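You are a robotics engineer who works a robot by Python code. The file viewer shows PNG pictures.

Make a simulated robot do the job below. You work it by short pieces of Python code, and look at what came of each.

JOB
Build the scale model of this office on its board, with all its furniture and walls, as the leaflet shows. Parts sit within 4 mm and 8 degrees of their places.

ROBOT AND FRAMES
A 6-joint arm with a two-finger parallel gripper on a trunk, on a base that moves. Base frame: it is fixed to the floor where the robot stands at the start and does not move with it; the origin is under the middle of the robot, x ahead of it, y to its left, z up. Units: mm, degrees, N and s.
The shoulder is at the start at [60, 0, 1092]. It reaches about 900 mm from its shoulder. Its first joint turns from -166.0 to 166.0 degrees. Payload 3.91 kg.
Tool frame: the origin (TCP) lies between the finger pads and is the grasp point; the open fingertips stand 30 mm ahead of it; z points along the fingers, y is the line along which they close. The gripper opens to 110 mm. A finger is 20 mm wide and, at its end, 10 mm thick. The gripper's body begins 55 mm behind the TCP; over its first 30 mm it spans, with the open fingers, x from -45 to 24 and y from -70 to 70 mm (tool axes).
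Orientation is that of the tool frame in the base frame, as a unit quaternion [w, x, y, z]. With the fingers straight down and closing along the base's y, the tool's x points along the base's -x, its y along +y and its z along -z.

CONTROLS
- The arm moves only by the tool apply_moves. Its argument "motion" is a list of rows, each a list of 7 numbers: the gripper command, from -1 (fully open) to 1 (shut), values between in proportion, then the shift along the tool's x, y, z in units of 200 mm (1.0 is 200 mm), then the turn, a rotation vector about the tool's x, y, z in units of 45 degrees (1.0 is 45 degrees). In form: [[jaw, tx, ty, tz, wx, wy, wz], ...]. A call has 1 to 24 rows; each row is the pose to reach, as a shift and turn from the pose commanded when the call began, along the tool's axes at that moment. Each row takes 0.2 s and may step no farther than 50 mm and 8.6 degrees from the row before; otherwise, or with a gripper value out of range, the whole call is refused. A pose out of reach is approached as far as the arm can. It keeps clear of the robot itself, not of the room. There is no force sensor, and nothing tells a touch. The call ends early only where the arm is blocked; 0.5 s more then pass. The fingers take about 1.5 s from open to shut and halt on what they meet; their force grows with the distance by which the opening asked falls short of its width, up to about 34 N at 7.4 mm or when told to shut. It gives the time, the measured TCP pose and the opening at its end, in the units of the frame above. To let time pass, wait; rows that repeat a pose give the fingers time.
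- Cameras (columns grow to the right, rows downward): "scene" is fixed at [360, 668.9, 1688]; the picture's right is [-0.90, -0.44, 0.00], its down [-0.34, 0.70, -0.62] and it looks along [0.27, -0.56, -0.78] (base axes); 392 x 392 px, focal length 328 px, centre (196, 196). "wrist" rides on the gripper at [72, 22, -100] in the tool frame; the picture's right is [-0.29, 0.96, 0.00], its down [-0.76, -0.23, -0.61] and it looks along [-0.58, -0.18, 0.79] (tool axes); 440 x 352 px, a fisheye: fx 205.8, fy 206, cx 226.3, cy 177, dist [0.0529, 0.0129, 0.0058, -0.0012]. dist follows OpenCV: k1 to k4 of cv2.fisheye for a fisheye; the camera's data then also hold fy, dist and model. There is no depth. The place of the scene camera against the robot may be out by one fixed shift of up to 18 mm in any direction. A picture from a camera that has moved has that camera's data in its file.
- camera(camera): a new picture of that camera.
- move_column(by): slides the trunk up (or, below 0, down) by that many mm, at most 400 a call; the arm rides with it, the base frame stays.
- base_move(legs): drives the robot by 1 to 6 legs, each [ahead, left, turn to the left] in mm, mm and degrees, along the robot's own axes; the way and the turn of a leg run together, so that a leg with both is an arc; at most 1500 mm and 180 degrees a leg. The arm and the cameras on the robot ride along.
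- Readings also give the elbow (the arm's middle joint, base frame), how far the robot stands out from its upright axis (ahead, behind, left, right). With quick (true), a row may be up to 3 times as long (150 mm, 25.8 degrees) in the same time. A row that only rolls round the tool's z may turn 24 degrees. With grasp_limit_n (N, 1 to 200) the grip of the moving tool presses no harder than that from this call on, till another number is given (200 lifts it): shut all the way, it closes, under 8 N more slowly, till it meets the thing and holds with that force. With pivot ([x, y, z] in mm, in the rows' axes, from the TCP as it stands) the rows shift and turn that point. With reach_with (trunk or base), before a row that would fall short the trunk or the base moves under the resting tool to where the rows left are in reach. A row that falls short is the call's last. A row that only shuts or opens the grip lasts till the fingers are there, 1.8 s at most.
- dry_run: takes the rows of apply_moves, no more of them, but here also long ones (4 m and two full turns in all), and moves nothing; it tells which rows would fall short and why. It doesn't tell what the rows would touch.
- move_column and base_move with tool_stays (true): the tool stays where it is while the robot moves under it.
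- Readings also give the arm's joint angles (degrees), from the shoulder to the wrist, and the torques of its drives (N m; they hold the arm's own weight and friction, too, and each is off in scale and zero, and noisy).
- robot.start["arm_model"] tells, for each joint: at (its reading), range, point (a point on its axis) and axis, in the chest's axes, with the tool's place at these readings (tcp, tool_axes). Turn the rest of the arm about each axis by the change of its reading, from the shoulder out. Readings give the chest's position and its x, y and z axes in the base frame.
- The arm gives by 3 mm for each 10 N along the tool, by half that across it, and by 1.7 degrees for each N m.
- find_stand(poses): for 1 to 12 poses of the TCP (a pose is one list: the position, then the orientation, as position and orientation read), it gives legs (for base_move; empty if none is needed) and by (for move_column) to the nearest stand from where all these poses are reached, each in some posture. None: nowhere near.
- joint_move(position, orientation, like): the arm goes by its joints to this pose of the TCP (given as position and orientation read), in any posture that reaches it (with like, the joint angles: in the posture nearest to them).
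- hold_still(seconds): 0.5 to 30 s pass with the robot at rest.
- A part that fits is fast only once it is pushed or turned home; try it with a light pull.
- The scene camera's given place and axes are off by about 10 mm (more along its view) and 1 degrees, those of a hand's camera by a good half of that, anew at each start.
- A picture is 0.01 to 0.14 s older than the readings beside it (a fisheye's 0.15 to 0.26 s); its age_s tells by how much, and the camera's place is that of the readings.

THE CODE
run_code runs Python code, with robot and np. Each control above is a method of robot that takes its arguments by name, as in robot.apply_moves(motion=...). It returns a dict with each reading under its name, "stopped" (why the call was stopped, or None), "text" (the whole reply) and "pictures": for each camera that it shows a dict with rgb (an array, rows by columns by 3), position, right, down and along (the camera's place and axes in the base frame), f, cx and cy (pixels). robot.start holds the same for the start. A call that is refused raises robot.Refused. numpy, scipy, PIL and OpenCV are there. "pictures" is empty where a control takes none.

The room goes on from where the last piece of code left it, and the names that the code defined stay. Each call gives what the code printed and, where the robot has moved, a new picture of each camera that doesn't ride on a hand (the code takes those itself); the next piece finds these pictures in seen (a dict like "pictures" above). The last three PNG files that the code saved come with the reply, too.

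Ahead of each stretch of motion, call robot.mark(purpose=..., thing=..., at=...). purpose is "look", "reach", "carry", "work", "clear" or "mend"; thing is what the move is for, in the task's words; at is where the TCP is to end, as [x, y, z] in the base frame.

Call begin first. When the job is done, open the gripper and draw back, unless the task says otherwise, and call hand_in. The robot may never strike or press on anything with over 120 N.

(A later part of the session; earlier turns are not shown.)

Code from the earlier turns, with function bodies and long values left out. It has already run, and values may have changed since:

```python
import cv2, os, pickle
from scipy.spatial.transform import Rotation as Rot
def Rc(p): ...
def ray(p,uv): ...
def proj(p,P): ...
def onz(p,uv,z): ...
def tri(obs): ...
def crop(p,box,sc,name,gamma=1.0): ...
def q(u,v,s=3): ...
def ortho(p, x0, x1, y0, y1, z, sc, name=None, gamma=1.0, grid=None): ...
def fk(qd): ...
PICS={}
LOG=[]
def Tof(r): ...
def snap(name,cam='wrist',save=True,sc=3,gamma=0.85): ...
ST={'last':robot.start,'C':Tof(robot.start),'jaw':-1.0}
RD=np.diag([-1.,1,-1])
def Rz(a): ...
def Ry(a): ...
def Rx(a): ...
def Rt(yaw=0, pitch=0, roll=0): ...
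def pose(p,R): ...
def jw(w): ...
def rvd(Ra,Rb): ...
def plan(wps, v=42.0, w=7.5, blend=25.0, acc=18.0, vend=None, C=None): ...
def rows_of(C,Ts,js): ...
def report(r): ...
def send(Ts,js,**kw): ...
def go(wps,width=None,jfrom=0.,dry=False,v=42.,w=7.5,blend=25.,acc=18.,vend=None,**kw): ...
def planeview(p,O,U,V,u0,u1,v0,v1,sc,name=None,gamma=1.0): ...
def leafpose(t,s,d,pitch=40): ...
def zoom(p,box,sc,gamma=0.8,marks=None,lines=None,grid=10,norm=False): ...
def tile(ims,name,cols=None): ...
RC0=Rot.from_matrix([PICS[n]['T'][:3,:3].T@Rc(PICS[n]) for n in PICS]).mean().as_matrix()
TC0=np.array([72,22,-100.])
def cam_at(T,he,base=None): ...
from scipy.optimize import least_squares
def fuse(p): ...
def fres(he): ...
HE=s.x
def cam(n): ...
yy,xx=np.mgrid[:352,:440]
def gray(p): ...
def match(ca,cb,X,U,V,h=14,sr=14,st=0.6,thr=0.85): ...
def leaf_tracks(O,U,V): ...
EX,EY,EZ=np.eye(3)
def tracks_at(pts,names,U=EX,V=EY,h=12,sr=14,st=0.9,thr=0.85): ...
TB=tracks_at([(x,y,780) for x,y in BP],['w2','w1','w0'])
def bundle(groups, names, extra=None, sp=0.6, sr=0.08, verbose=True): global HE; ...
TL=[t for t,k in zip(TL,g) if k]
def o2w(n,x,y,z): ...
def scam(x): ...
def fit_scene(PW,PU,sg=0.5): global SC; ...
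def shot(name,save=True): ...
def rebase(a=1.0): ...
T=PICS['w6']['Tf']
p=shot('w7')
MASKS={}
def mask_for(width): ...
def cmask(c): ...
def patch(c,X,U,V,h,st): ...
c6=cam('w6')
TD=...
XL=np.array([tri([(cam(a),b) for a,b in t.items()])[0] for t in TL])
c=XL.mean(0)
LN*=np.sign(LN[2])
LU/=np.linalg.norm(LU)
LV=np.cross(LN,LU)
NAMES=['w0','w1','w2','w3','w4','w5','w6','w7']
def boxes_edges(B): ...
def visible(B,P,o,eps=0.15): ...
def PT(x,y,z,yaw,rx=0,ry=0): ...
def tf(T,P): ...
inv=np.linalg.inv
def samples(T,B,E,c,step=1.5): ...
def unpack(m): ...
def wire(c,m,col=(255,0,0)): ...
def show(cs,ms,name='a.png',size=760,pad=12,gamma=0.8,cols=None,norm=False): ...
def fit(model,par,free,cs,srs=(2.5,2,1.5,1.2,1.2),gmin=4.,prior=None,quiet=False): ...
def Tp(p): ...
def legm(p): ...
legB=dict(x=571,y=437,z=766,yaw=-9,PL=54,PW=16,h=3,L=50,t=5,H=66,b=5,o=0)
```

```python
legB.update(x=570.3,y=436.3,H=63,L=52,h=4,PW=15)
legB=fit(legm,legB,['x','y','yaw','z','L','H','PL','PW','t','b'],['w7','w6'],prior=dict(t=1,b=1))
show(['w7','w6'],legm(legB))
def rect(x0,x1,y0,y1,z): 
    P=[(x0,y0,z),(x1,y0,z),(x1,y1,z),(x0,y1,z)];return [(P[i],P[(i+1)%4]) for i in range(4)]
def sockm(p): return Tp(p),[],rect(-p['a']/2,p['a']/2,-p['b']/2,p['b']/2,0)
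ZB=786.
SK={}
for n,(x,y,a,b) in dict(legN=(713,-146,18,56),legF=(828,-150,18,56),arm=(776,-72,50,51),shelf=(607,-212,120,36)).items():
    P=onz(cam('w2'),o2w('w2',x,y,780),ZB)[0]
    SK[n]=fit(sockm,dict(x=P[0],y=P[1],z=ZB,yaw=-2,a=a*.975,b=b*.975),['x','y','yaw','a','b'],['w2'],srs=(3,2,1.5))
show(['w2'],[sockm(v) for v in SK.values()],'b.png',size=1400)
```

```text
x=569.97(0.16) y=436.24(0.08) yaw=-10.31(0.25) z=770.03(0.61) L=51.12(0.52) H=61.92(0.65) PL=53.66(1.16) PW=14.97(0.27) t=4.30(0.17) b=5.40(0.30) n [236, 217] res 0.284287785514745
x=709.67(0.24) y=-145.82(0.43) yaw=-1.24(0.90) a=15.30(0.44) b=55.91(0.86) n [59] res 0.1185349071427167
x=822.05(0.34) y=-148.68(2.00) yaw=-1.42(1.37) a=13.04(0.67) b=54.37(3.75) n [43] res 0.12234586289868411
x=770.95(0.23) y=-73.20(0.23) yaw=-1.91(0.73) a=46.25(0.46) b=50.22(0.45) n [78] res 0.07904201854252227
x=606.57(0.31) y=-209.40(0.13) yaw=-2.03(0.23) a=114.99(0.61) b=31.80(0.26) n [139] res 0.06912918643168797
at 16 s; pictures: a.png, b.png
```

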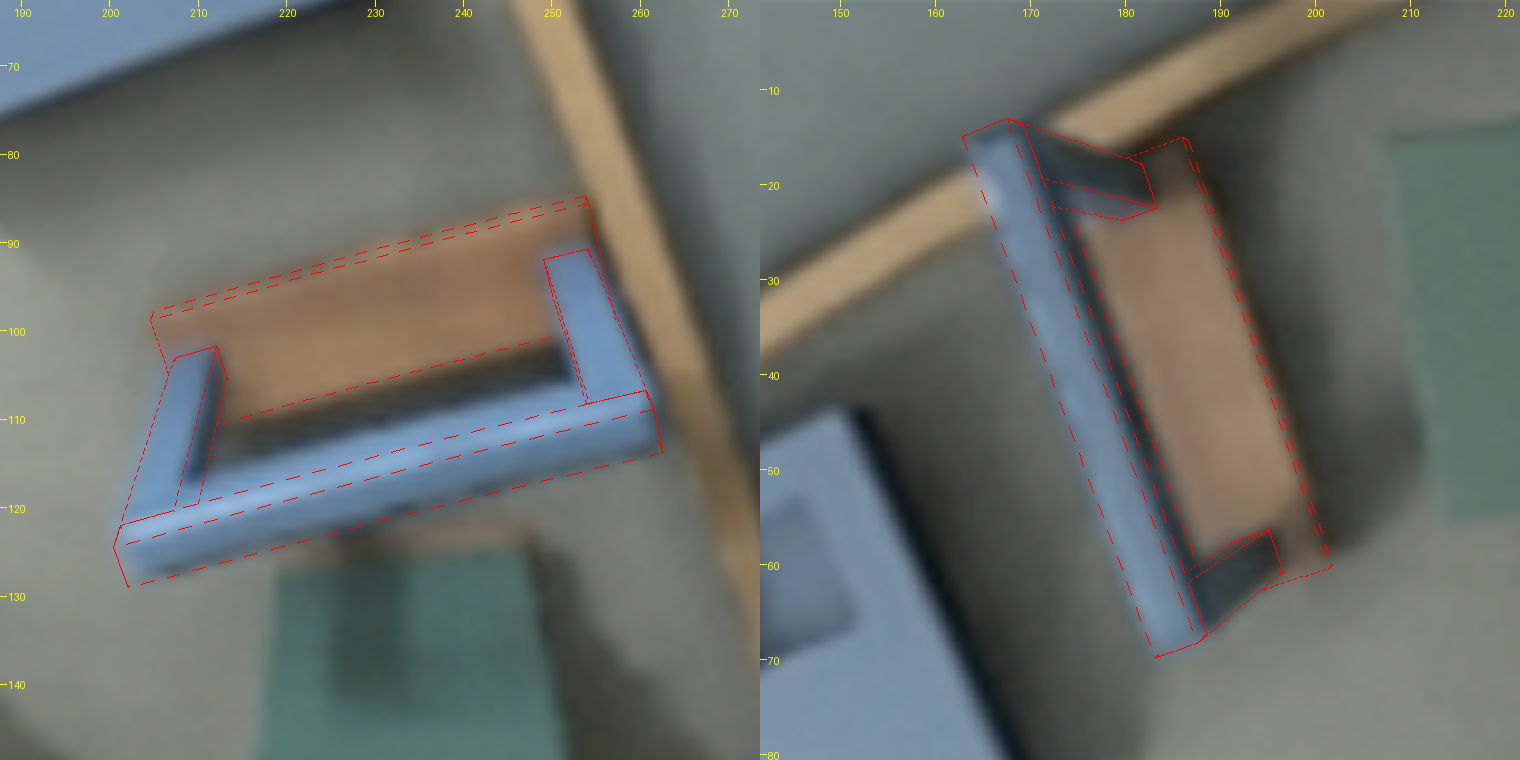

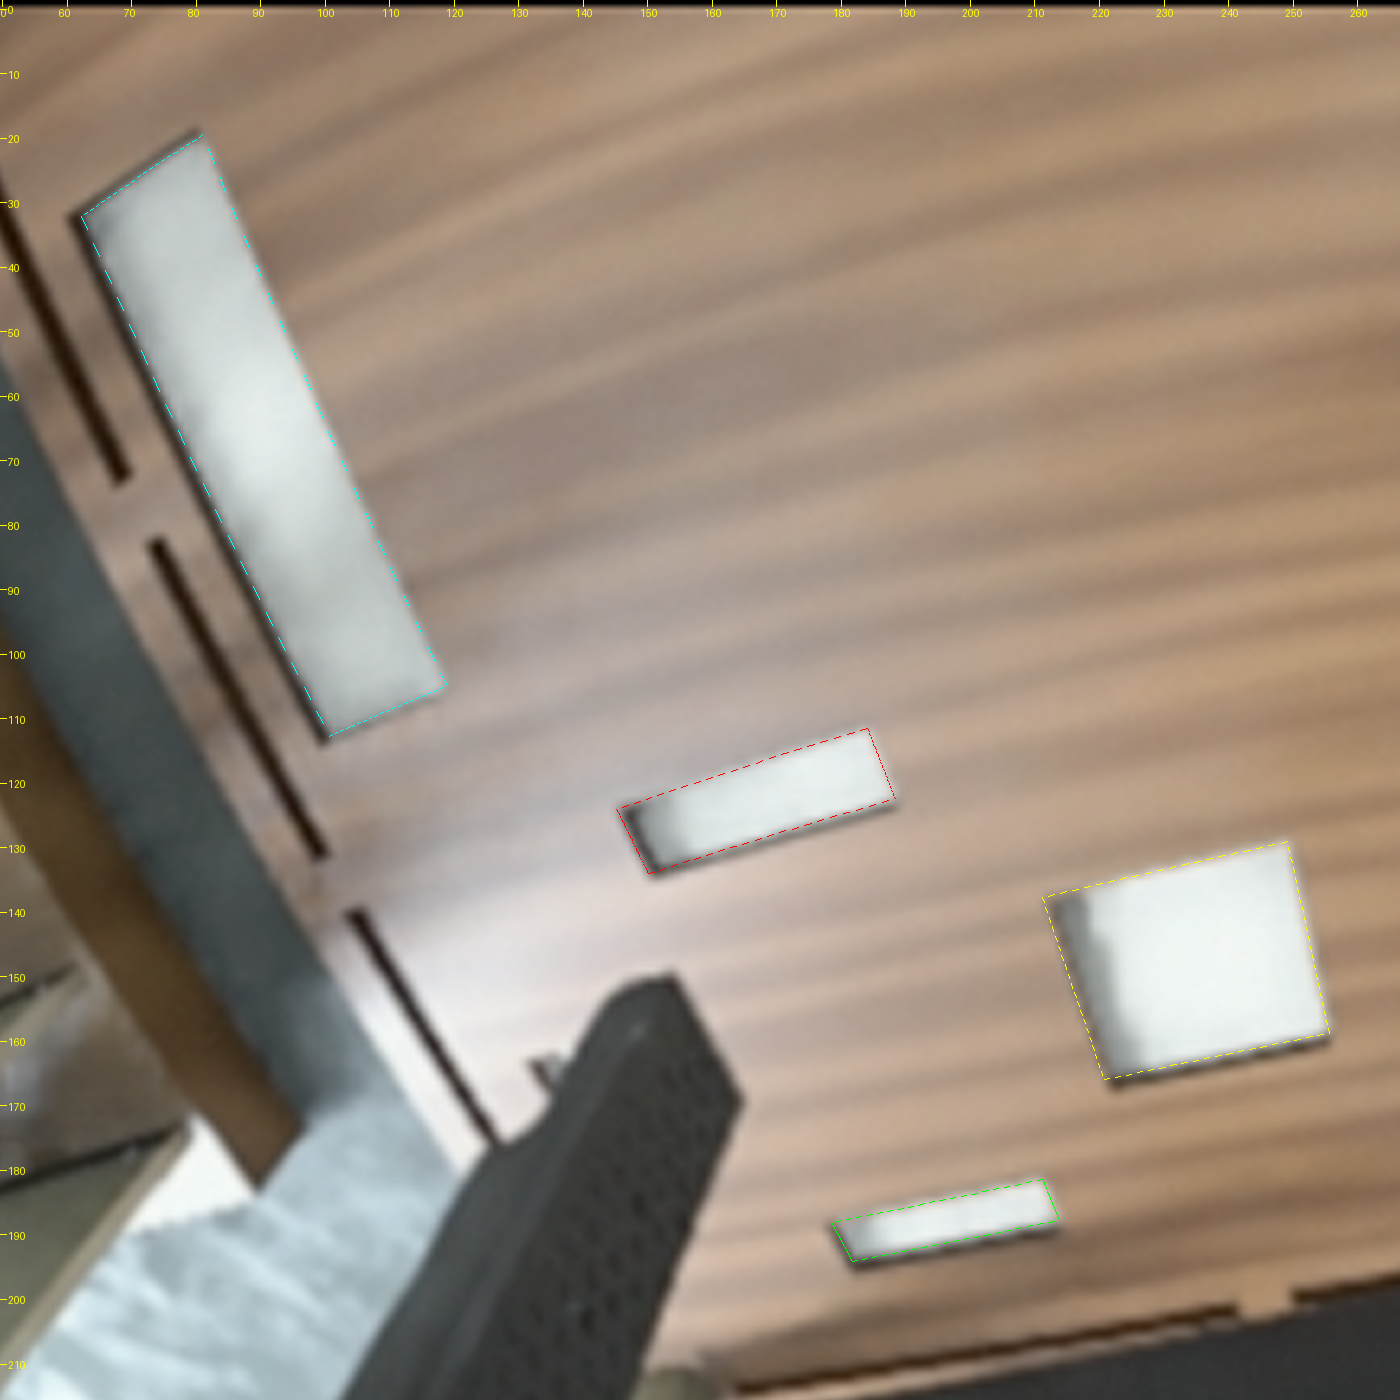

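```python
def setC(name,rot=0.5):
    T=PICS[name]['Tb'];C=ST['C']
    ST['C']=pose(T[:3,3],C[:3,:3]@Rot.from_rotvec(np.radians(rot*rvd(C[:3,:3],T[:3,:3]))).as_matrix())
def grip(n=15,width=0): return send([ST['C']],[jw(width)],grasp_limit_n=n)
def info(name):
    p=PICS[name];C=p['C'];print(name,'fused-cmd',p['Tf'][:3,3]-C[:3,3],C[:3,:3]@rvd(C[:3,:3],p['Tf'][:3,:3]))
setC('w7')
robot.mark(purpose='reach',thing='desk leg',at=[570,436,830])
r=go(pose([570.0,436.2,830],Rt(90-10.2)),width=64,v=25)
p=shot('w8',False);info('w8')
show(['w8'],legm(legB),size=900,pad=30)
```

```text
t 17.8 pos [570.1, 436.4, 828.1] err [ 0.1  0.2 -1.9] rot [ 0.18  0.15 -0.03] w 64.1 stop None 
   q [-35.4, 57.1, 0.0, 84.2, 0.3, 38.6, -44.6] tq [-0.16, -18.97, -0.2, -4.54, -0.13, 0.05, 0.0] chest [123.4, 158.7, 1092.8]
w8 fused-cmd [ 0.36  0.23 -2.23] [ 0.2   0.16 -0.08]
at 18 s; pictures: scene, a.png
```

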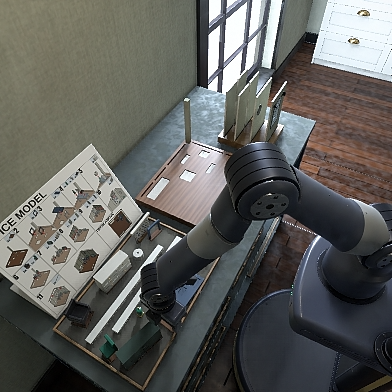

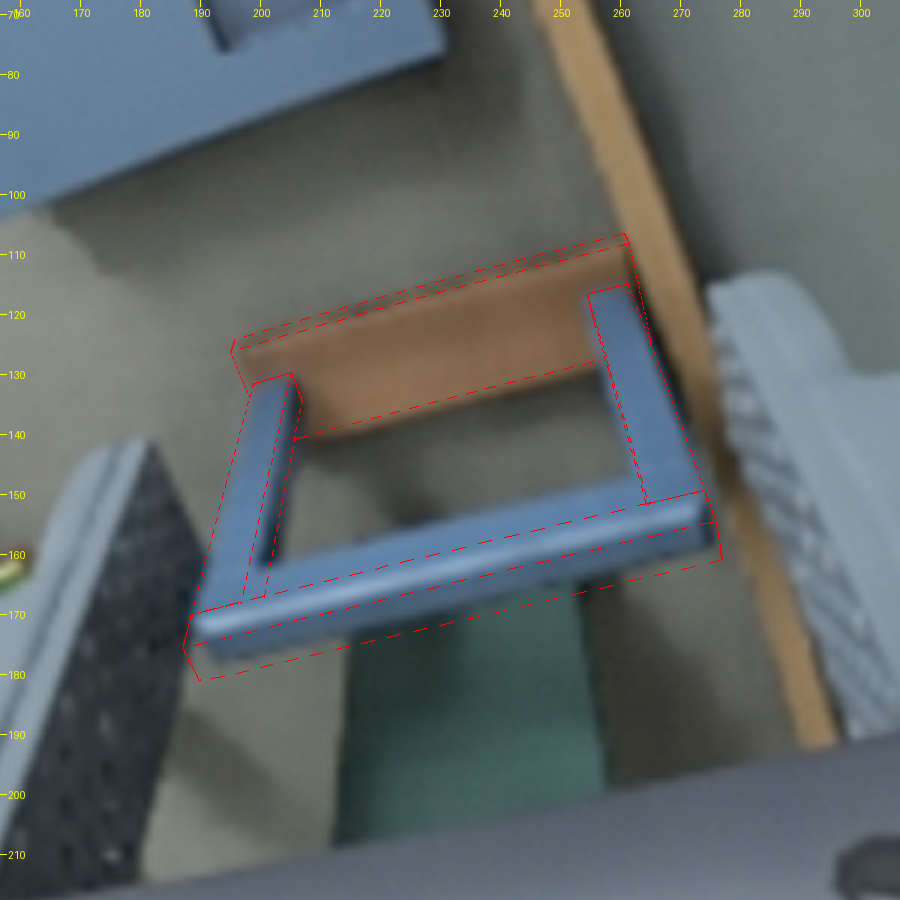

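```python
def legm(p):
    L,t,H,b,w=p['L']/2,p['t']/2,p['H'],p['b'],p['w'];o=p['o']
    return Tp(p),[(-p['PL']/2,p['PL']/2,-p['PW']/2,p['PW']/2,0,p['h']),(-L,L,o-t,o+t,H-b,H),(-L,-L+w,o-t,o+t,p['h'],H),(L-w,L,o-t,o+t,p['h'],H)]
legB.update(H=59.5,b=8,w=5.2,y=436.6)
legB=fit(legm,legB,['x','y','yaw','z','L','H','PL','PW','t','b','w'],['w8','w7','w6'],prior=dict(t=1,b=2,w=1))
r=grip(15)
p=shot('w9',False);info('w9')
l2=fit(legm,legB,['x','y','yaw'],['w9'])
show(['w8','w9'],legm(legB))
```

```text
x=569.95(0.09) y=436.31(0.08) yaw=-10.24(0.18) z=770.61(0.32) L=50.86(0.24) H=59.66(0.29) PL=53.25(0.69) PW=15.37(0.18) t=4.05(0.13) b=9.54(0.23) w=5.87(0.15) n [395, 270, 221] res 0.3056517022179451
t 19.0 pos [569.9, 436.4, 828.6] err [-0.1  0.2 -1.4] rot [-0.15  0.18 -0.03] w 51.5 stop None 
   q [-35.5, 57.2, 0.0, 84.0, 0.1, 39.0, -44.3] tq [-0.34, -17.67, -0.3, -4.3, -0.1, -0.04, -0.02] chest [123.3, 158.6, 1092.9]
w9 fused-cmd [ 0.03  0.62 -1.52] [-0.11  0.18 -0.06]
x=569.58(0.11) y=436.21(0.06) yaw=-10.39(0.30) n [307] res 0.22602551871158527
at 19 s; pictures: scene, a.png
```

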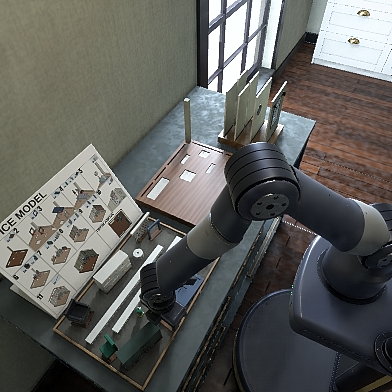

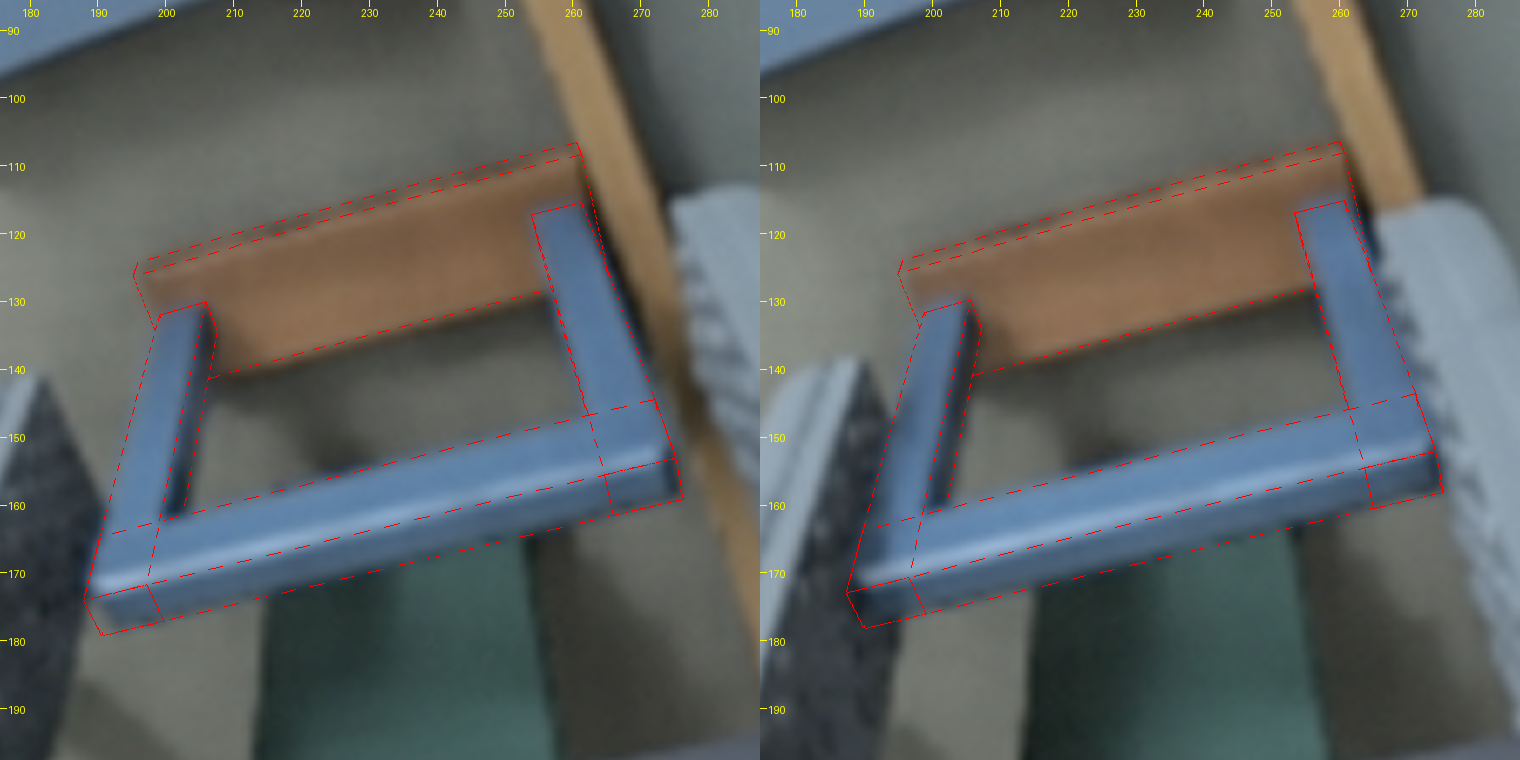

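```python
def up(T,dz): T=T.copy();T[2,3]+=dz;return T
G=inv(PICS['w9']['Tb'])@Tp(l2);print(G)
robot.mark(purpose='carry',thing='desk leg',at=[710,-146,840])
r=go([up(ST['C'],80),pose([680,-20,915],Rt(10)),pose([710.3,-146,885],Rt(-2.1))],blend=35)
p=shot('w10');info('w10')
```

```text
[[ 0.   -1.    0.    0.54]
 [-1.   -0.    0.    0.18]
 [-0.   -0.   -1.   57.88]
 [ 0.    0.    0.    1.  ]]
t 23.7 pos [709.4, -146.5, 883.4] err [-0.9 -0.5 -1.6] rot [-0.11  0.35  0.04] w 51.5 stop None 
   q [30.1, 66.3, 0.0, 50.4, -0.2, 63.5, -28.0] tq [0.45, -23.37, -0.27, -6.1, -0.07, -0.08, -0.07] chest [124.7, 157.2, 1092.3]
w10 fused-cmd [-0.63 -0.76 -2.38] [-0.1   0.25  0.07]
at 24 s; pictures: scene, w10.png
```

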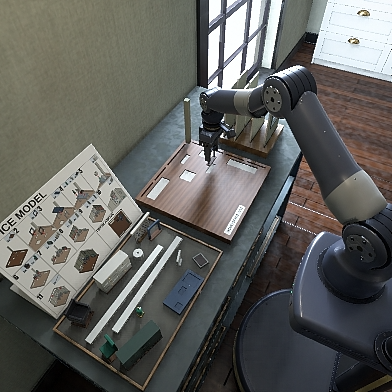

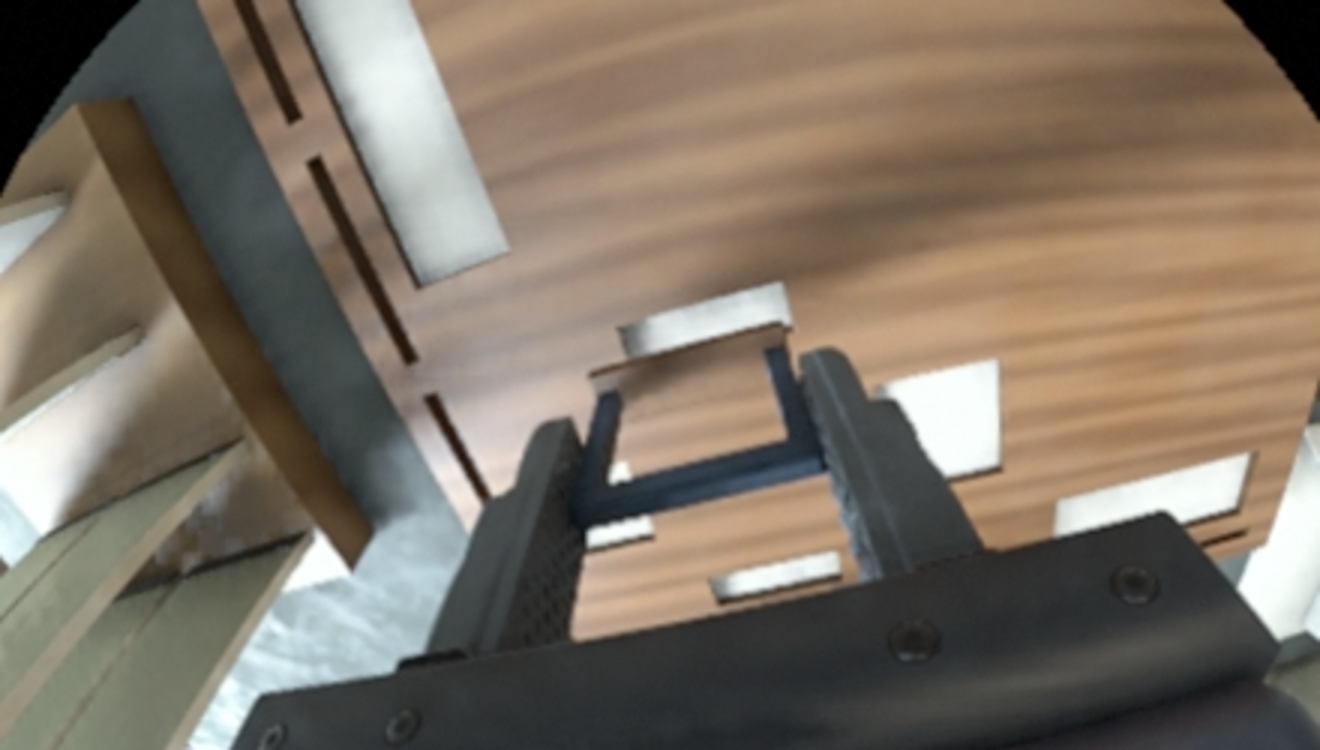

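```python
for t in TB:
    Xk=tri([(cam(a),b) for a,b in t.items()])[0];Xk=onz(cam(list(t)[-1]),t[list(t)[-1]],786)[0]
    a='w2' if 'w2' in t else 'w1';m=match(cam(a),cam('w10'),onz(cam(a),t[a],785)[0],EX,EY,10,8,0.8,0.9)
    if m is not None: t['w10']=m
NAMES=['w0','w1','w2','w3','w4','w5','w6','w7','w8','w10']
for t in TD:
    m=match(cam('w7'),cam('w8'),onz(cam('w7'),t['w7'],780)[0],EX,EY,10,8,0.5,0.85)
    if m is not None: t['w8']=m
X=bundle([(TL,0.3,None),(TB,0.4,'board'),(TD,0.5,'desk')],NAMES)
BD=dict(x=710.3,y=-146,z=786,yaw=-2.05,d=4.5)
TBd=lambda p:PT(p['x'],p['y'],p['z'],p['yaw'],p.get('rx',0),p.get('ry',0))
def addf(n,x,y,a,b,src='w2',z=780):
    P=tf(inv(TBd(BD)),onz(cam(src),o2w(src,x,y,z),786))[0] if src else (x,y)
    BD.update({n+'_x':P[0],n+'_y':P[1],n+'_a':a,n+'_b':b})
SOCK=['legN','legF','arm','chair','shelf','chest'];SLOT=['r1','r2','r3','b1','b2','b3']
addf('legN',0,0,16.8,56,None);addf('legF',113.5,0.5,16.8,56,None);addf('arm',58.5,75,49,50,None);addf('shelf',-101.3,-67.8,116,35,None)
TI=inv(TBd(BD))
def bview(n,x0=-230,x1=200,y0=-130,y1=290,sc=2,gamma=.8,z=0,grid=20):
    c=dict(cam(n));Ti=inv(TBd(BD));c['position']=tf(Ti,c['position'])[0]
    for k in('right','down','along'):c[k]=Ti[:3,:3]@c[k]
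    return ortho(c,x0,x1,y0,y1,z,sc,None,gamma,grid)
tile([bview(n) for n in ['w1','w2','w10','s0']],'a.png',2)
```

```text
HE [-7.73 -4.37  3.17  0.69 -0.44 -0.26] sd [0.35 0.3  0.42 0.09 0.12 0.08] fingers [ 0.15 -0.72  0.79  0.09 -0.78 -0.25  0.01  0.96  0.25  0.63 -0.29]
{'board': np.float64(785.52), 'desk': np.float64(780.75)} [1.16 1.73]
w0 [-0.17 -0.45 -0.13 -0.07  0.02  0.  ] 6 0.18
w1 [ 0.55  1.21  0.08  0.14 -0.06  0.06] 13 0.2
w2 [ 0.01  0.11 -0.42  0.03 -0.   -0.04] 8 0.34
w3 [-1.62 -0.26 -1.65 -0.05  0.08  0.03] 50 0.04
w4 [ 0.64 -0.39  0.28 -0.04 -0.01 -0.03] 67 0.05
w5 [ 0.2   1.78 -0.09  0.07 -0.    0.06] 92 0.06
w6 [ 0.77 -0.22 -0.01 -0.01 -0.03  0.02] 6 0.16
w7 [ 0.15 -0.06  1.22 -0.   -0.13 -0.11] 17 0.14
w8 [-0.15 -0.85  0.25 -0.02  0.   -0.  ] 6 0.19
w10 [-0.39 -0.86  0.47 -0.03  0.01  0.03] 5 0.22
at 24 s; pictures: a.png
```

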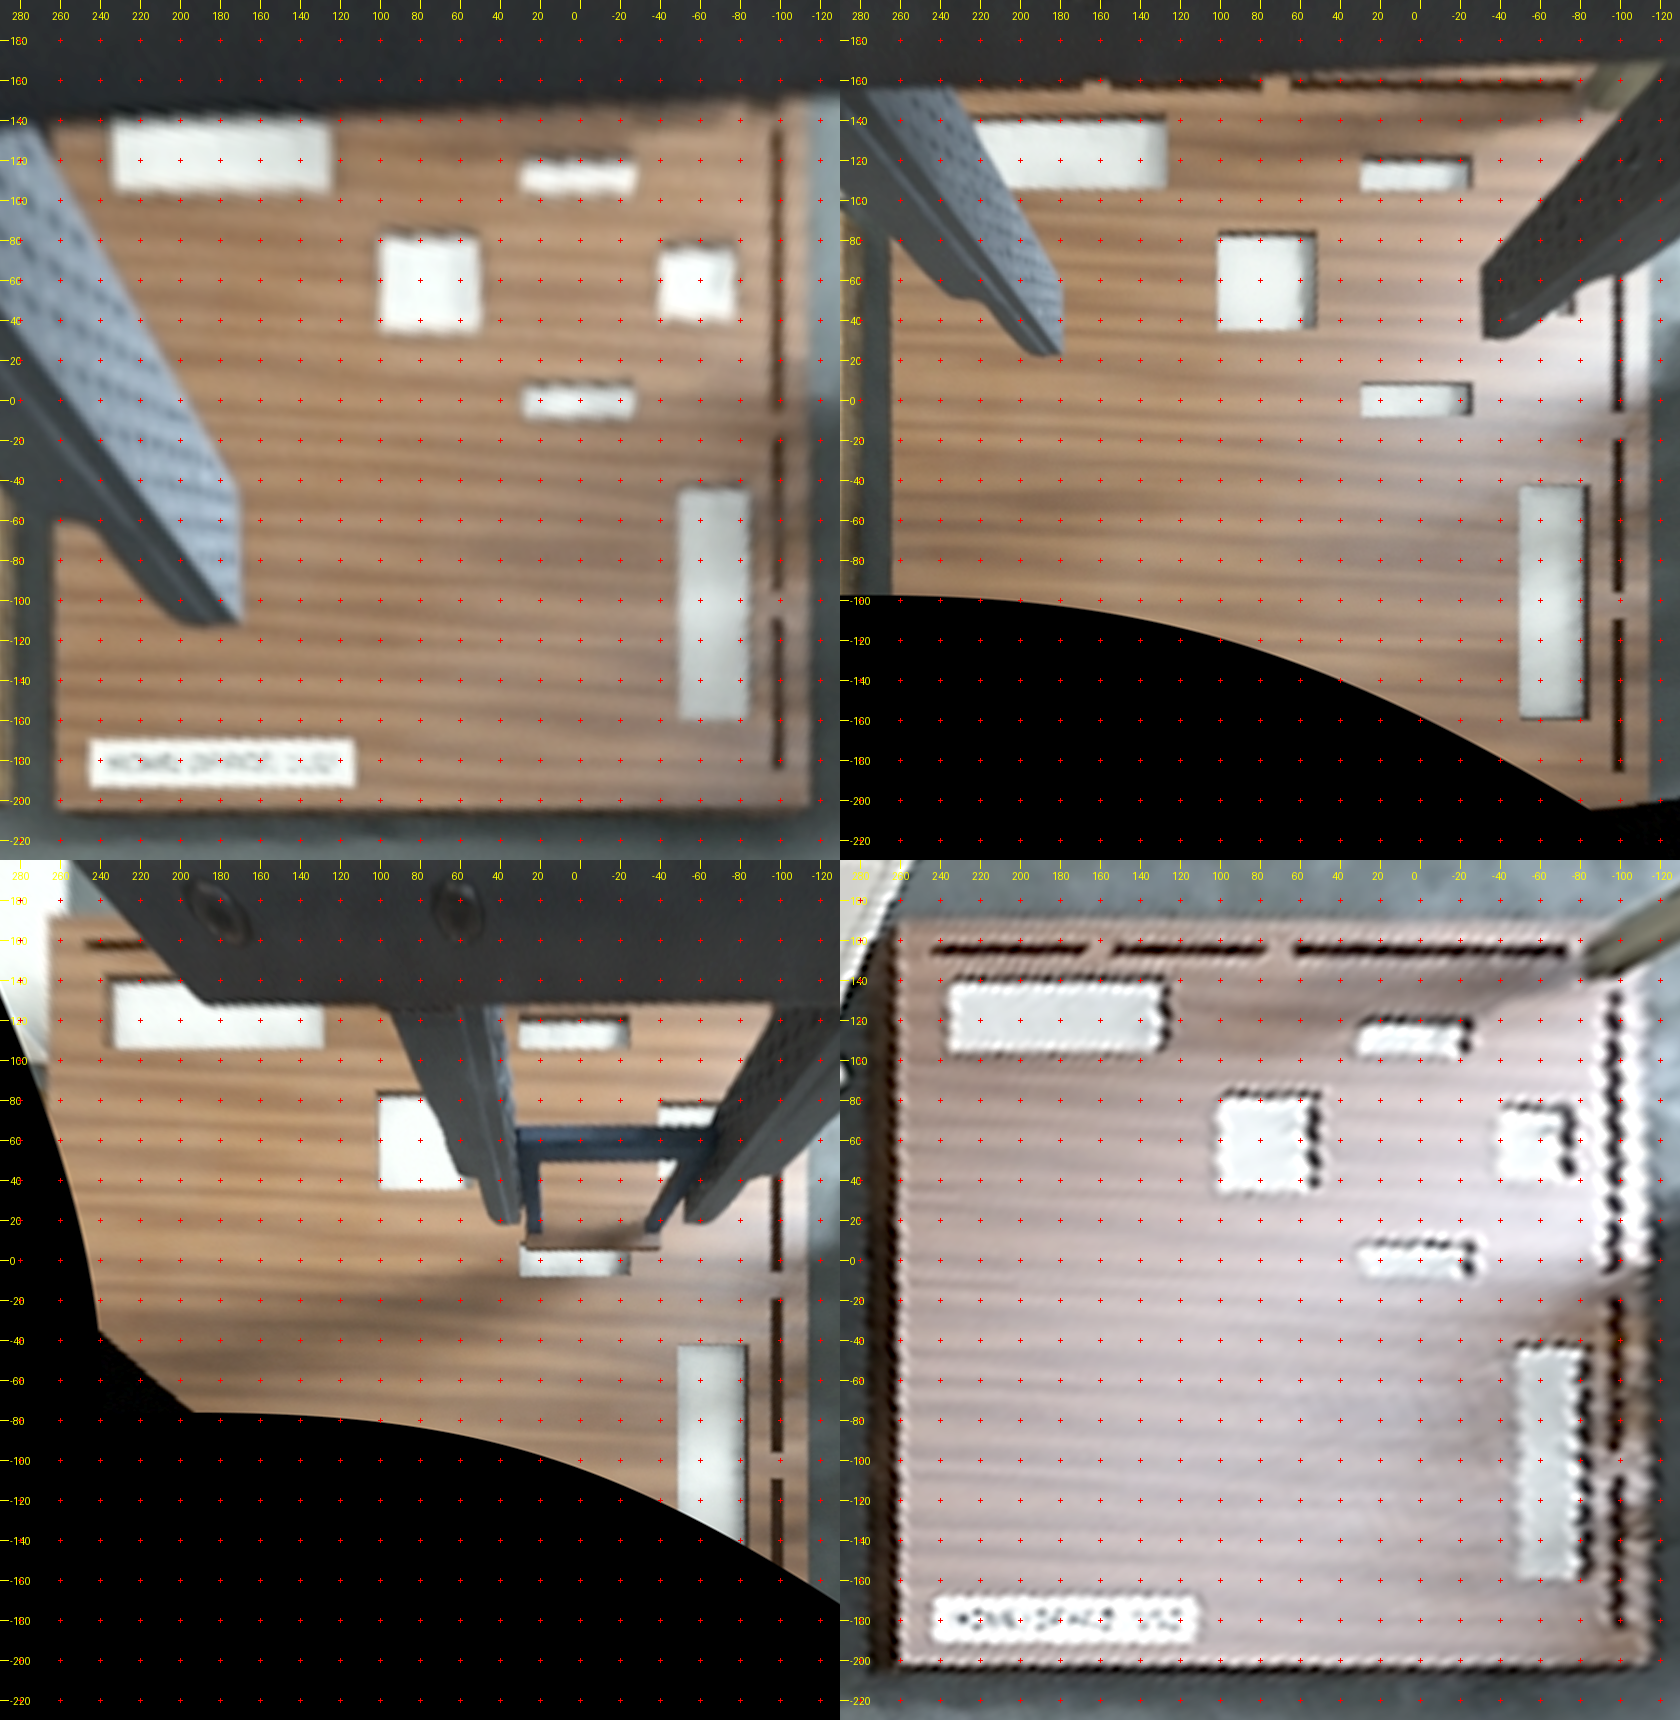

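```python
for n,v in dict(legN=(0.5,1.5,16.8,56),legF=(114,2,16.8,56),arm=(60,76.5,49,50),chair=(61,-58,38,38),shelf=(-101,-67.5,118,35),chest=(124.5,182,37,110),r1=(65,-99,141,5),r2=(-57.5,-99,77,5),r3=(-147.5,-99,77,5),b1=(158,-6,5,141),b2=(158,117,5,77),b3=(158,207,5,77),lab=(-181,179,24,133),out=(-16,75.5,378,379)).items(): addf(n,*v,src=None)
def board_edges(p,o,skip=()):
    E=[]
    for n in SOCK+SLOT+['lab','out']:
        x,y,a,b=[p[n+'_'+k] for k in 'xyab'];x0,x1,y0,y1=x-a/2,x+a/2,y-b/2,y+b/2
        for (P,Q,inner) in(((x0,y0),(x1,y0),o[1]>y0),((x1,y0),(x1,y1),o[0]<x1),((x1,y1),(x0,y1),o[1]<y1),((x0,y1),(x0,y0),o[0]>x0)):
            z=-p['d'] if(n in SOCK and inner) else 0
            if n in skip or (n=='out' and not inner): Q=P
            E.append(((*P,z),(*Q,z)))
    return np.array(E,float)
def edge_search(c,uv,tg,sr,gmin=6):
    nn=np.c_[-tg[:,1],tg[:,0]];s=np.arange(-sr-.5,sr+.51,0.1);im=c['rgb'].astype(np.float32);pr=0
    for a in(-1,0,1):
        G=(uv[:,None]+nn[:,None]*s[None,:,None]+a*tg[:,None]).astype(np.float32);pr=pr+cv2.remap(im,G[...,0],G[...,1],cv2.INTER_CUBIC)/3
    g=np.linalg.norm(pr[:,10:]-pr[:,:-10],axis=2);s=s[5:-5];k=g.argmax(1);gm=g.max(1);ok=(k>0)&(k<len(s)-1)&(gm>gmin)
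    return ok,uv+nn*s[k,None],nn,np.minimum(1,gm/25)**.5
def Tk(k,d):
    T=PICS[k]['Tf'];return pose(T[:3,3]+d[:3],Rot.from_rotvec(np.radians(d[3:])).as_matrix()@T[:3,:3])
def Dk(k):
    a,b=PICS[k]['Tf'],PICS[k]['Tb'];return np.r_[b[:3,3]-a[:3,3],np.degrees(Rot.from_matrix(b[:3,:3]@a[:3,:3].T).as_rotvec())]
PLACED={}   # name -> (T,boxes) standing on the board
def occ_ok(k,c,Pw,mg=1.5):
    v=np.ones(len(Pw),bool)
    occ=list(PICS[k].get('placed',{}).values())
    if PICS[k].get('held'): occ.append((PICS[k]['Tb']@PICS[k]['held'][0],PICS[k]['held'][1]))
    for T,B in occ:
        Ti=inv(T);v&=visible(B,tf(Ti,Pw),tf(Ti,c['position'])[0],-mg)
    return v
def board_obs(k,sr):
    c=cam(k);T=TBd(BD);o=tf(inv(T),c['position'])[0];E=board_edges(BD,o,PICS[k].get('skip',()));ii,tt=samples(T,[],E,c,2.0)
    P=E[ii,0]+(E[ii,1]-E[ii,0])*tt[:,None];v=occ_ok(k,c,tf(T,P));ii,tt,P=ii[v],tt[v],P[v]
    uv=proj(c,tf(T,P));tg=proj(c,tf(T,P+(E[ii,1]-E[ii,0])*0.001))-uv;tg/=np.linalg.norm(tg,axis=1)[:,None]
    ok,u,nn,w=edge_search(c,uv,tg,sr);cnt=np.bincount(ii[ok],minlength=len(E));w=w*np.minimum(1,(6/np.maximum(cnt[ii],1))**.5)
    return k,o,ii[ok],tt[ok],u[ok],nn[ok],w[ok]
def fit_board(names,free,he=False,srs=(2,1.3,1.2),sp=0.8,sr_=0.09,quiet=False):
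    global HE
    nf=len(free);x0=np.array([BD[k] for k in free]);HE0=HEP[0]
    for sr in srs:
        O=[board_obs(k,sr) for k in names];x=np.r_[[BD[k] for k in free],np.concatenate([Dk(k) for k in names]),HE if he else []]
        def res(x):
            p={**BD,**dict(zip(free,x))};T=TBd(p);h=x[-6:] if he else HE;r=[(x[:nf]-x0)/3]
            if he: r.append((h-HE0)/HEP[1])
            for j,(k,o,ii,tt,u,nn,w) in enumerate(O):
                d=x[nf+6*j:nf+6*j+6];E=board_edges(p,o);c=cam_at(Tk(k,d),h)
                e=((proj(c,tf(T,E[ii,0]+(E[ii,1]-E[ii,0])*tt[:,None]))-u)*nn).sum(1)/0.3;r+=[w*e/(1+e**2/2)**.25,d/np.array([sp]*3+[sr_]*3)]
            return np.concatenate(r)
        s=least_squares(res,x,method='lm',max_nfev=8*len(x));x=s.x;BD.update(zip(free,map(float,x[:nf])))
        if he: HE=x[-6:].copy()
        for j,k in enumerate(names): PICS[k]['Tb']=Tk(k,x[nf+6*j:nf+6*j+6])
    sd=np.sqrt(np.diag(inv(s.jac.T@s.jac)))
    if not quiet:
        for j,k in enumerate(names): print(k,'d',Dk(k),'sd',sd[nf+6*j:nf+6*j+3],'n',len(O[j][2]))
        if he: print('HE',HE,sd[-6:])
        print({k:(round(BD[k],2),round(float(d),2)) for k,d in zip(free,sd) if '_' not in k},'res',np.median(np.abs(s.fun)).round(2))
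def pb():
    for n in SOCK+SLOT+['out']: print(n,np.array([BD[n+'_'+k] for k in 'xyab']))
HEP=(HE.copy(),np.array([.4,.35,.45,.1,.13,.09]))
def fit_held(model,par,free,name,**kw):
    # par in a frame that rides with the tool: RD-turned tool frame (z up when the fingers point down)
    c=cam_at(pose([0,0,0],RD),HE,PICS[name]);return fit(model,par,free,[c],**kw),c
def held_par(par,name):
    T=pose([0,0,0],RD)@inv(PICS[name]['Tb'])@Tp(par);e=Rot.from_matrix(T[:3,:3]).as_euler('ZXY',degrees=True)
    return {**par,'x':T[0,3],'y':T[1,3],'z':T[2,3],'yaw':e[0],'rx':e[1],'ry':e[2]}
def Gof(hp): return pose([0,0,0],RD)@Tp(hp)
h0=held_par(l2,'w9');print({k:round(h0[k],2) for k in('x','y','z','yaw','rx','ry')})
h1,c=fit_held(legm,h0,['x','y','yaw','rx'],'w10')
PICS['w10']['held']=(Gof(h1),legm(h1)[1])
FREEB=['z','yaw','d']+[n+'_'+k for n in SOCK+SLOT+['lab','out'] for k in 'xyab']
fit_board(['w0','w1','w2','w10'],FREEB,he=True);pb()
c_=cam('w10');T=TBd(BD)
zoom(c_,(60,0,440,210),4,lines=wire(c_,(T,[],board_edges(BD,tf(inv(T),c_['position'])[0])))+wire(c,legm(h1),(0,255,0))).save('a.png')
```

```text
{'x': np.float64(-0.54), 'y': np.float64(0.18), 'z': np.float64(-57.88), 'yaw': np.float64(-90.13), 'rx': np.float64(0.14), 'ry': np.float64(-0.15)}
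x=-0.78(0.12) y=0.47(0.11) yaw=-90.23(0.30) rx=-0.02(0.16) n [270] res 0.2721301378587862
w0 d [-0.27 -0.75  0.35 -0.04 -0.   -0.01] sd [0.66 0.63 0.65] n 132
w1 d [ 0.97  1.57  0.49  0.14 -0.05  0.04] sd [0.57 0.58 0.56] n 335
w2 d [ 0.09  0.21 -0.79 -0.01  0.03  0.  ] sd [0.49 0.48 0.5 ] n 561
w10 d [-0.42 -1.38 -0.13 -0.03  0.03  0.01] sd [0.47 0.44 0.51] n 506
HE [-7.84 -4.44  3.2   0.62 -0.44 -0.29] [0.38 0.33 0.45 0.07 0.07 0.08]
{'z': (787.03, 0.88), 'yaw': (-1.88, 0.1), 'd': (5.0, 0.36)} res 0.15
legN [-0.01  1.54 16.84 56.76]
legF [112.82   2.07  17.09  55.66]
arm [59.38 75.75 49.42 50.75]
chair [ 59.27 -58.03  37.97  37.9 ]
shelf [-101.28  -66.18  116.56   35.36]
chest [123.75 181.18  37.17 109.49]
r1 [ 65.   -97.66 141.     5.41]
r2 [-57.79 -97.57  77.15   5.85]
r3 [-147.71  -97.52   76.9     5.84]
b1 [158.  -6.   5. 141.]
b2 [158. 117.   5.  77.]
b3 [158. 207.   5.  77.]
out [-16.01  75.21 377.99 376.12]
at 24 s; pictures: a.png
```

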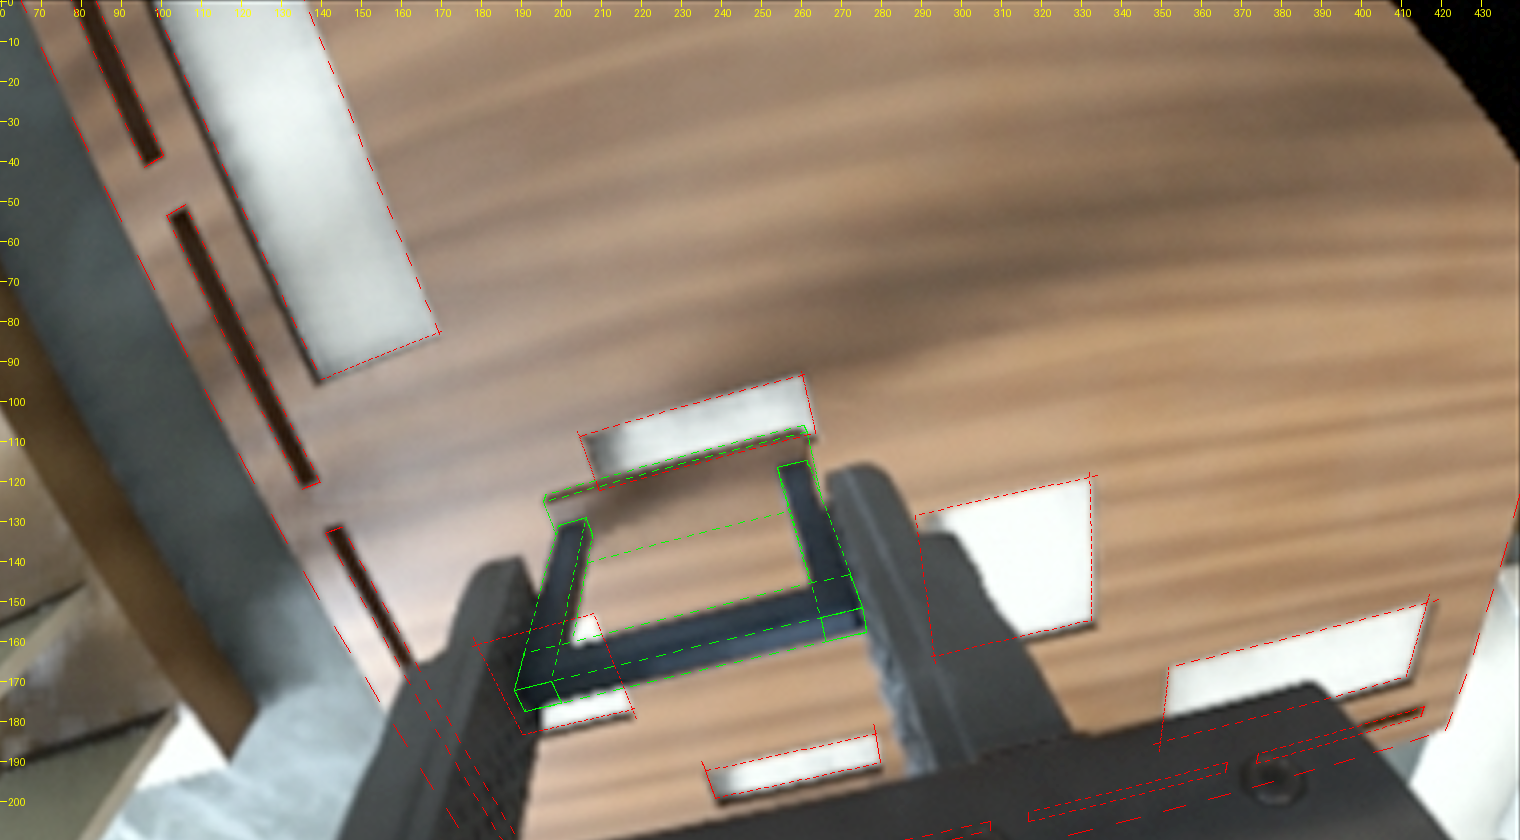

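```python
def sock(n,yaw=0,z=None): return TBd(BD)@PT(BD[n+'_x'],BD[n+'_y'],-BD['d'] if z is None else z,yaw)
def rel(Tpart,Tgoal):
    D=inv(Tgoal)@Tpart;return np.r_[D[:3,3],np.degrees(Rot.from_matrix(D[:3,:3]).as_rotvec())]
def relb(Tpart,Tgoal):
    A=TBd(BD)[:3,:3];return np.r_[A.T@(Tpart[:3,3]-Tgoal[:3,3]),A.T@np.degrees(Rot.from_matrix(Tpart[:3,:3]@Tgoal[:3,:3].T).as_rotvec())]
HELD=[None]
def bshot(name,save=False,skip=()):
    p=shot(name,save);p['held']=HELD[0];p['placed']=dict(PLACED);p['skip']=skip;info(name)
    fit_board([name],[],srs=(3,2,1.3,1.2),quiet=True);print('  board says',Dk(name));return p
def showb(name,extra=(),box=(130,50,330,210),sc=7,out='a.png',gamma=0.8,board=True):
    c_=cam(name);T=TBd(BD);L=wire(c_,(T,[],board_edges(BD,tf(inv(T),c_['position'])[0]))) if board else []
    for m in extra: L+=wire(c_,m,(0,255,0))
    I=zoom(c_,box,sc,gamma,lines=L)
    if out: I.save(out)
    return I
G=Gof(h1);HELD[0]=(G,legm(h1)[1]);goal=sock('legN',-90)
print(relb(PICS['w10']['Tb']@G,goal))
setC('w10',1.0)
T=up(goal,8.5)@inv(G);print(T[:3,3])
r=go(T,v=20)
p=bshot('w11');print('leg against socket',relb(p['Tb']@G,goal))
showb('w11',[(p['Tb']@G,HELD[0][1])],box=(170,85,290,185),sc=8,out=None)
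tile([showb('w11',[(p['Tb']@G,HELD[0][1])],box=(180,90,280,170),sc=8,out=None),zoom(p,(180,90,280,170),8)],'a.png')
```

```text
[-2.04 -3.37 42.58 -0.29  0.3  -0.37]
[ 711.08 -145.11  848.41]
t 24.5 pos [711.0, -142.7, 851.6] err [-0.08  2.41  3.19] rot [-0.27 -0.2  -0.41] w 51.6 stop None 
   q [29.7, 69.3, 0.0, 50.4, 0.1, 60.1, -27.8] tq [-0.28, -18.92, -0.38, -4.01, 0.34, 0.06, -0.09] chest [124.2, 157.4, 1092.6]
w11 fused-cmd [-0.09  2.59  2.95] [-0.2  -0.21 -0.39]
  board says [-0.67 -0.79  2.98  0.14  0.1   0.06]
leg against socket [-0.71  1.71 14.43 -0.06 -0.11 -0.33]
at 25 s; pictures: scene, a.png
```

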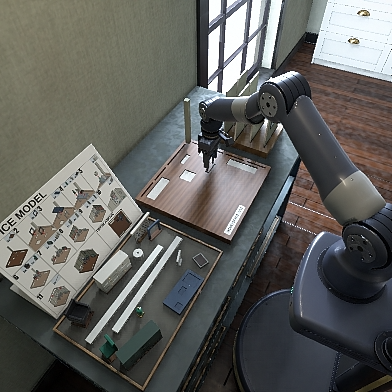

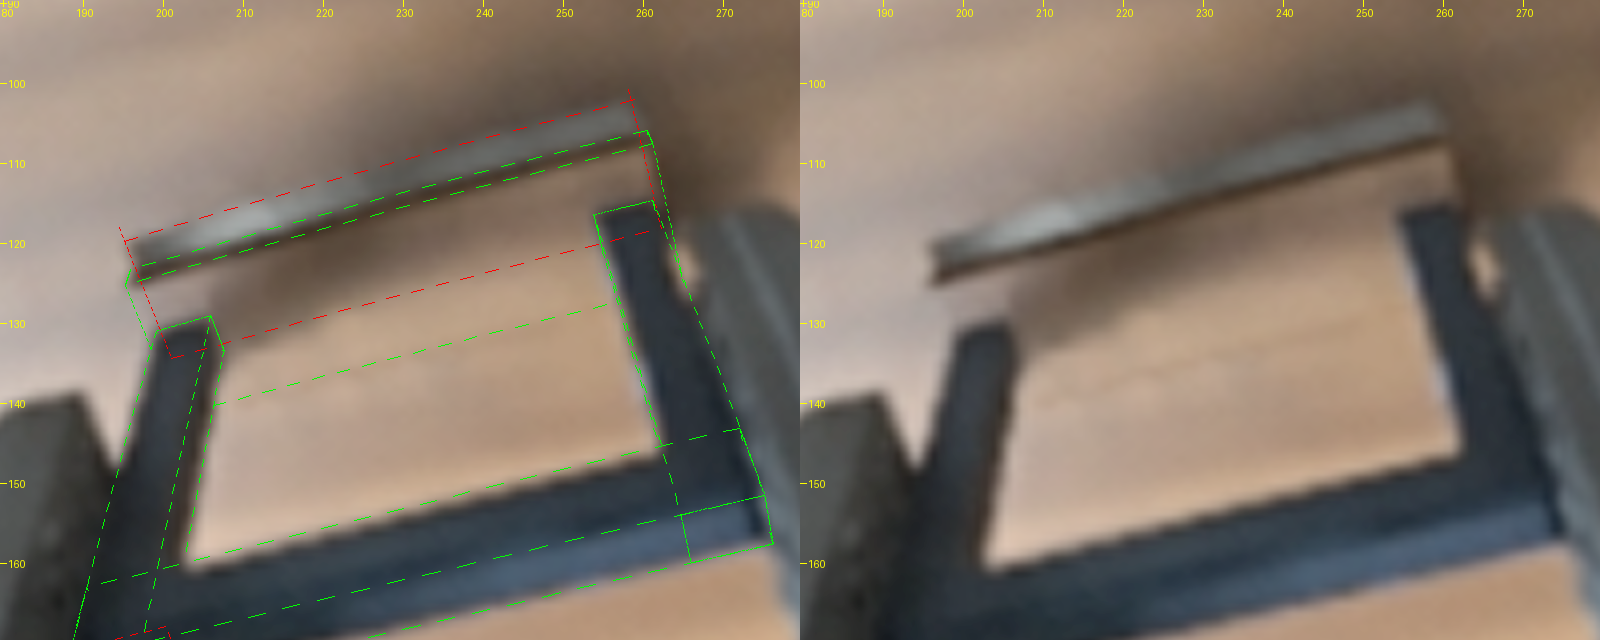

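```python
import time
def shot(name,save=True,wait=0.9):
    time.sleep(wait)
    p=snap(name,save=save);R1=Rc(p)@RC0.T
    p['Tf']=pose(p['position']-R1@TC0,R1);p['Tb']=p['Tf'].copy();p['C']=ST['C'].copy();gray(p);return p
p=bshot('w12');print('leg against socket',relb(p['Tb']@G,goal))
p2=shot('w12b',False);info('w12b');print(p['age_s'],p2['age_s'],np.abs(p['rgb'].astype(int)-p2['rgb']).mean())
tile([showb('w12',[(p['Tb']@G,HELD[0][1])],box=(180,90,280,170),sc=8,out=None),zoom(p,(180,90,280,170),8)],'a.png')
```

```text
w12 fused-cmd [-0.08  2.91  2.69] [-0.14 -0.22 -0.38]
  board says [-0.69 -1.1   3.26  0.07  0.12  0.05]
leg against socket [-0.72  1.72 14.45 -0.06 -0.1  -0.33]
w12b fused-cmd [-0.08  2.91  2.69] [-0.14 -0.22 -0.38]
0.213 0.213 1.1178331611570247
at 25 s; pictures: a.png
```

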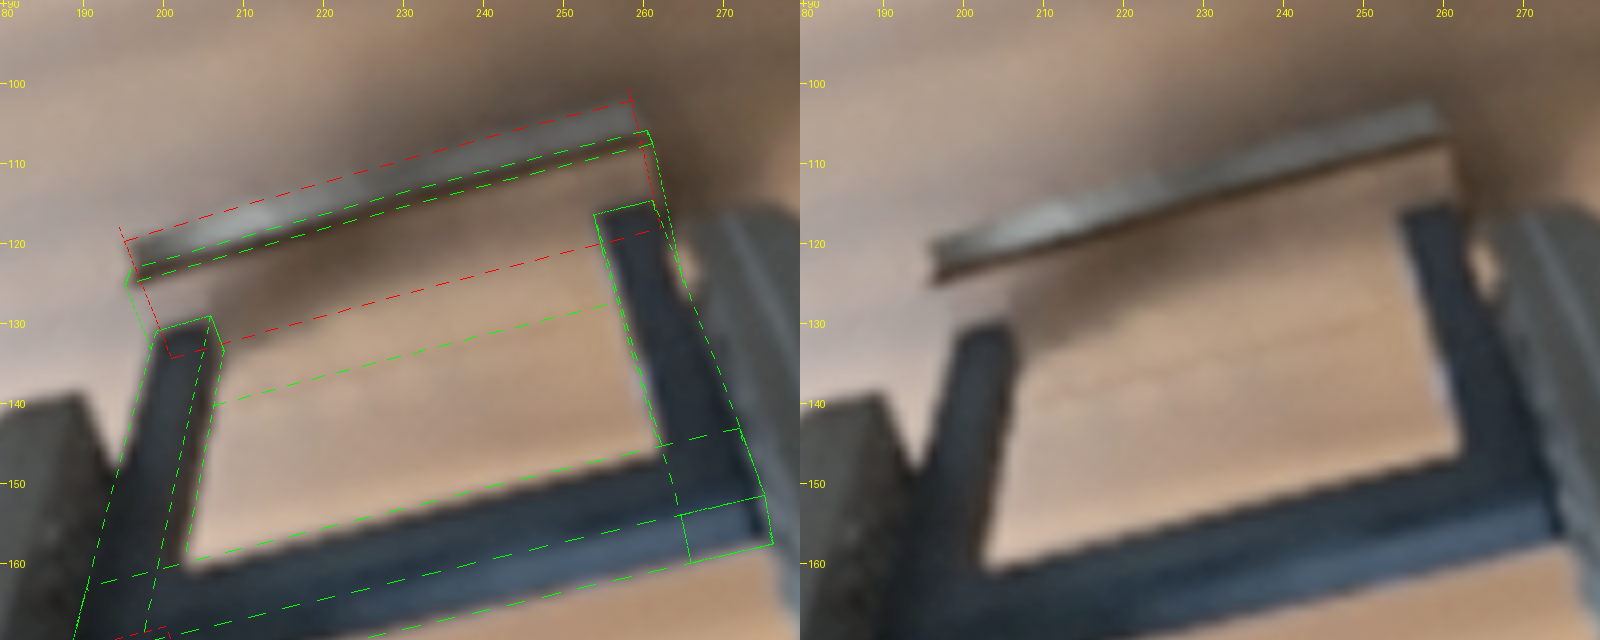

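```python
showb('w12',box=(50,0,440,215),sc=4)
p=PICS['w12'];print(p['Tb'][:3,3],p['Tf'][:3,3],PICS['w10']['Tb'][:3,3],PICS['w10']['Tf'][:3,3])
# the board's side, the tray's rim and floor in the earlier views
tile([zoom(PICS['w6'],(0,100,100,200),7,0.7),zoom(PICS['w5'],(0,60,100,160),7,0.7),zoom(PICS['w3'],(30,0,130,100),7,0.7),zoom(PICS['w2'],(340,70,440,170),7,0.7)],'b.png',2)
for C,r in LOG: print(C[:3,3],r['joint angles'],r['joint torques'])
```

```text
[ 710.31 -143.31  854.36] [ 711.   -142.21  851.1 ] [ 709.24 -148.14  882.49] [ 709.67 -146.76  882.62]
[700. -60. 930.] [22.8, 55.0, 0.0, 64.3, 0.0, 60.7, -22.8] [0.33, -20.72, -0.24, -5.85, -0.04, 0.04, -0.08]
[872. 240. 990.] [-9.2, 54.6, 0.0, 62.5, -19.2, 24.9, 27.2] [-0.33, -21.35, -0.33, -6.94, -0.29, -0.72, 0.03]
[834.51 277.12 884.09] [-14.0, 61.8, 0.0, 70.4, -50.6, 14.2, 63.1] [0.03, -21.76, -0.33, -5.54, -0.17, -0.25, -0.06]
[855.57 471.16 925.4 ] [-30.6, 69.7, 0.0, 43.9, -36.1, 37.3, 57.4] [0.29, -24.72, -0.27, -6.97, -0.43, -0.5, -0.05]
[650. 450. 925.] [-32.1, 53.7, 0.0, 67.7, 0.0, 58.4, 41.9] [-0.03, -20.5, -0.32, -6.05, 0.01, 0.0, -0.03]
[571. 438. 890.] [-35.8, 49.6, 0.0, 84.3, -0.3, 45.9, -44.2] [0.28, -17.94, -0.29, -5.32, -0.05, 0.07, 0.03]
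[570.  436.2 830. ] [-35.4, 57.1, 0.0, 84.2, 0.3, 38.6, -44.6] [-0.16, -18.97, -0.2, -4.54, -0.13, 0.05, 0.0]
[570.  436.2 830. ] [-35.5, 57.2, 0.0, 84.0, 0.1, 39.0, -44.3] [-0.34, -17.67, -0.3, -4.3, -0.1, -0.04, -0.02]
[ 710.3 -146.   885. ] [30.1, 66.3, 0.0, 50.4, -0.2, 63.5, -28.0] [0.45, -23.37, -0.27, -6.1, -0.07, -0.08, -0.07]
[ 711.08 -145.11  848.41] [29.7, 69.3, 0.0, 50.4, 0.1, 60.1, -27.8] [-0.28, -18.92, -0.38, -4.01, 0.34, 0.06, -0.09]
at 25 s; pictures: a.png, b.png
```

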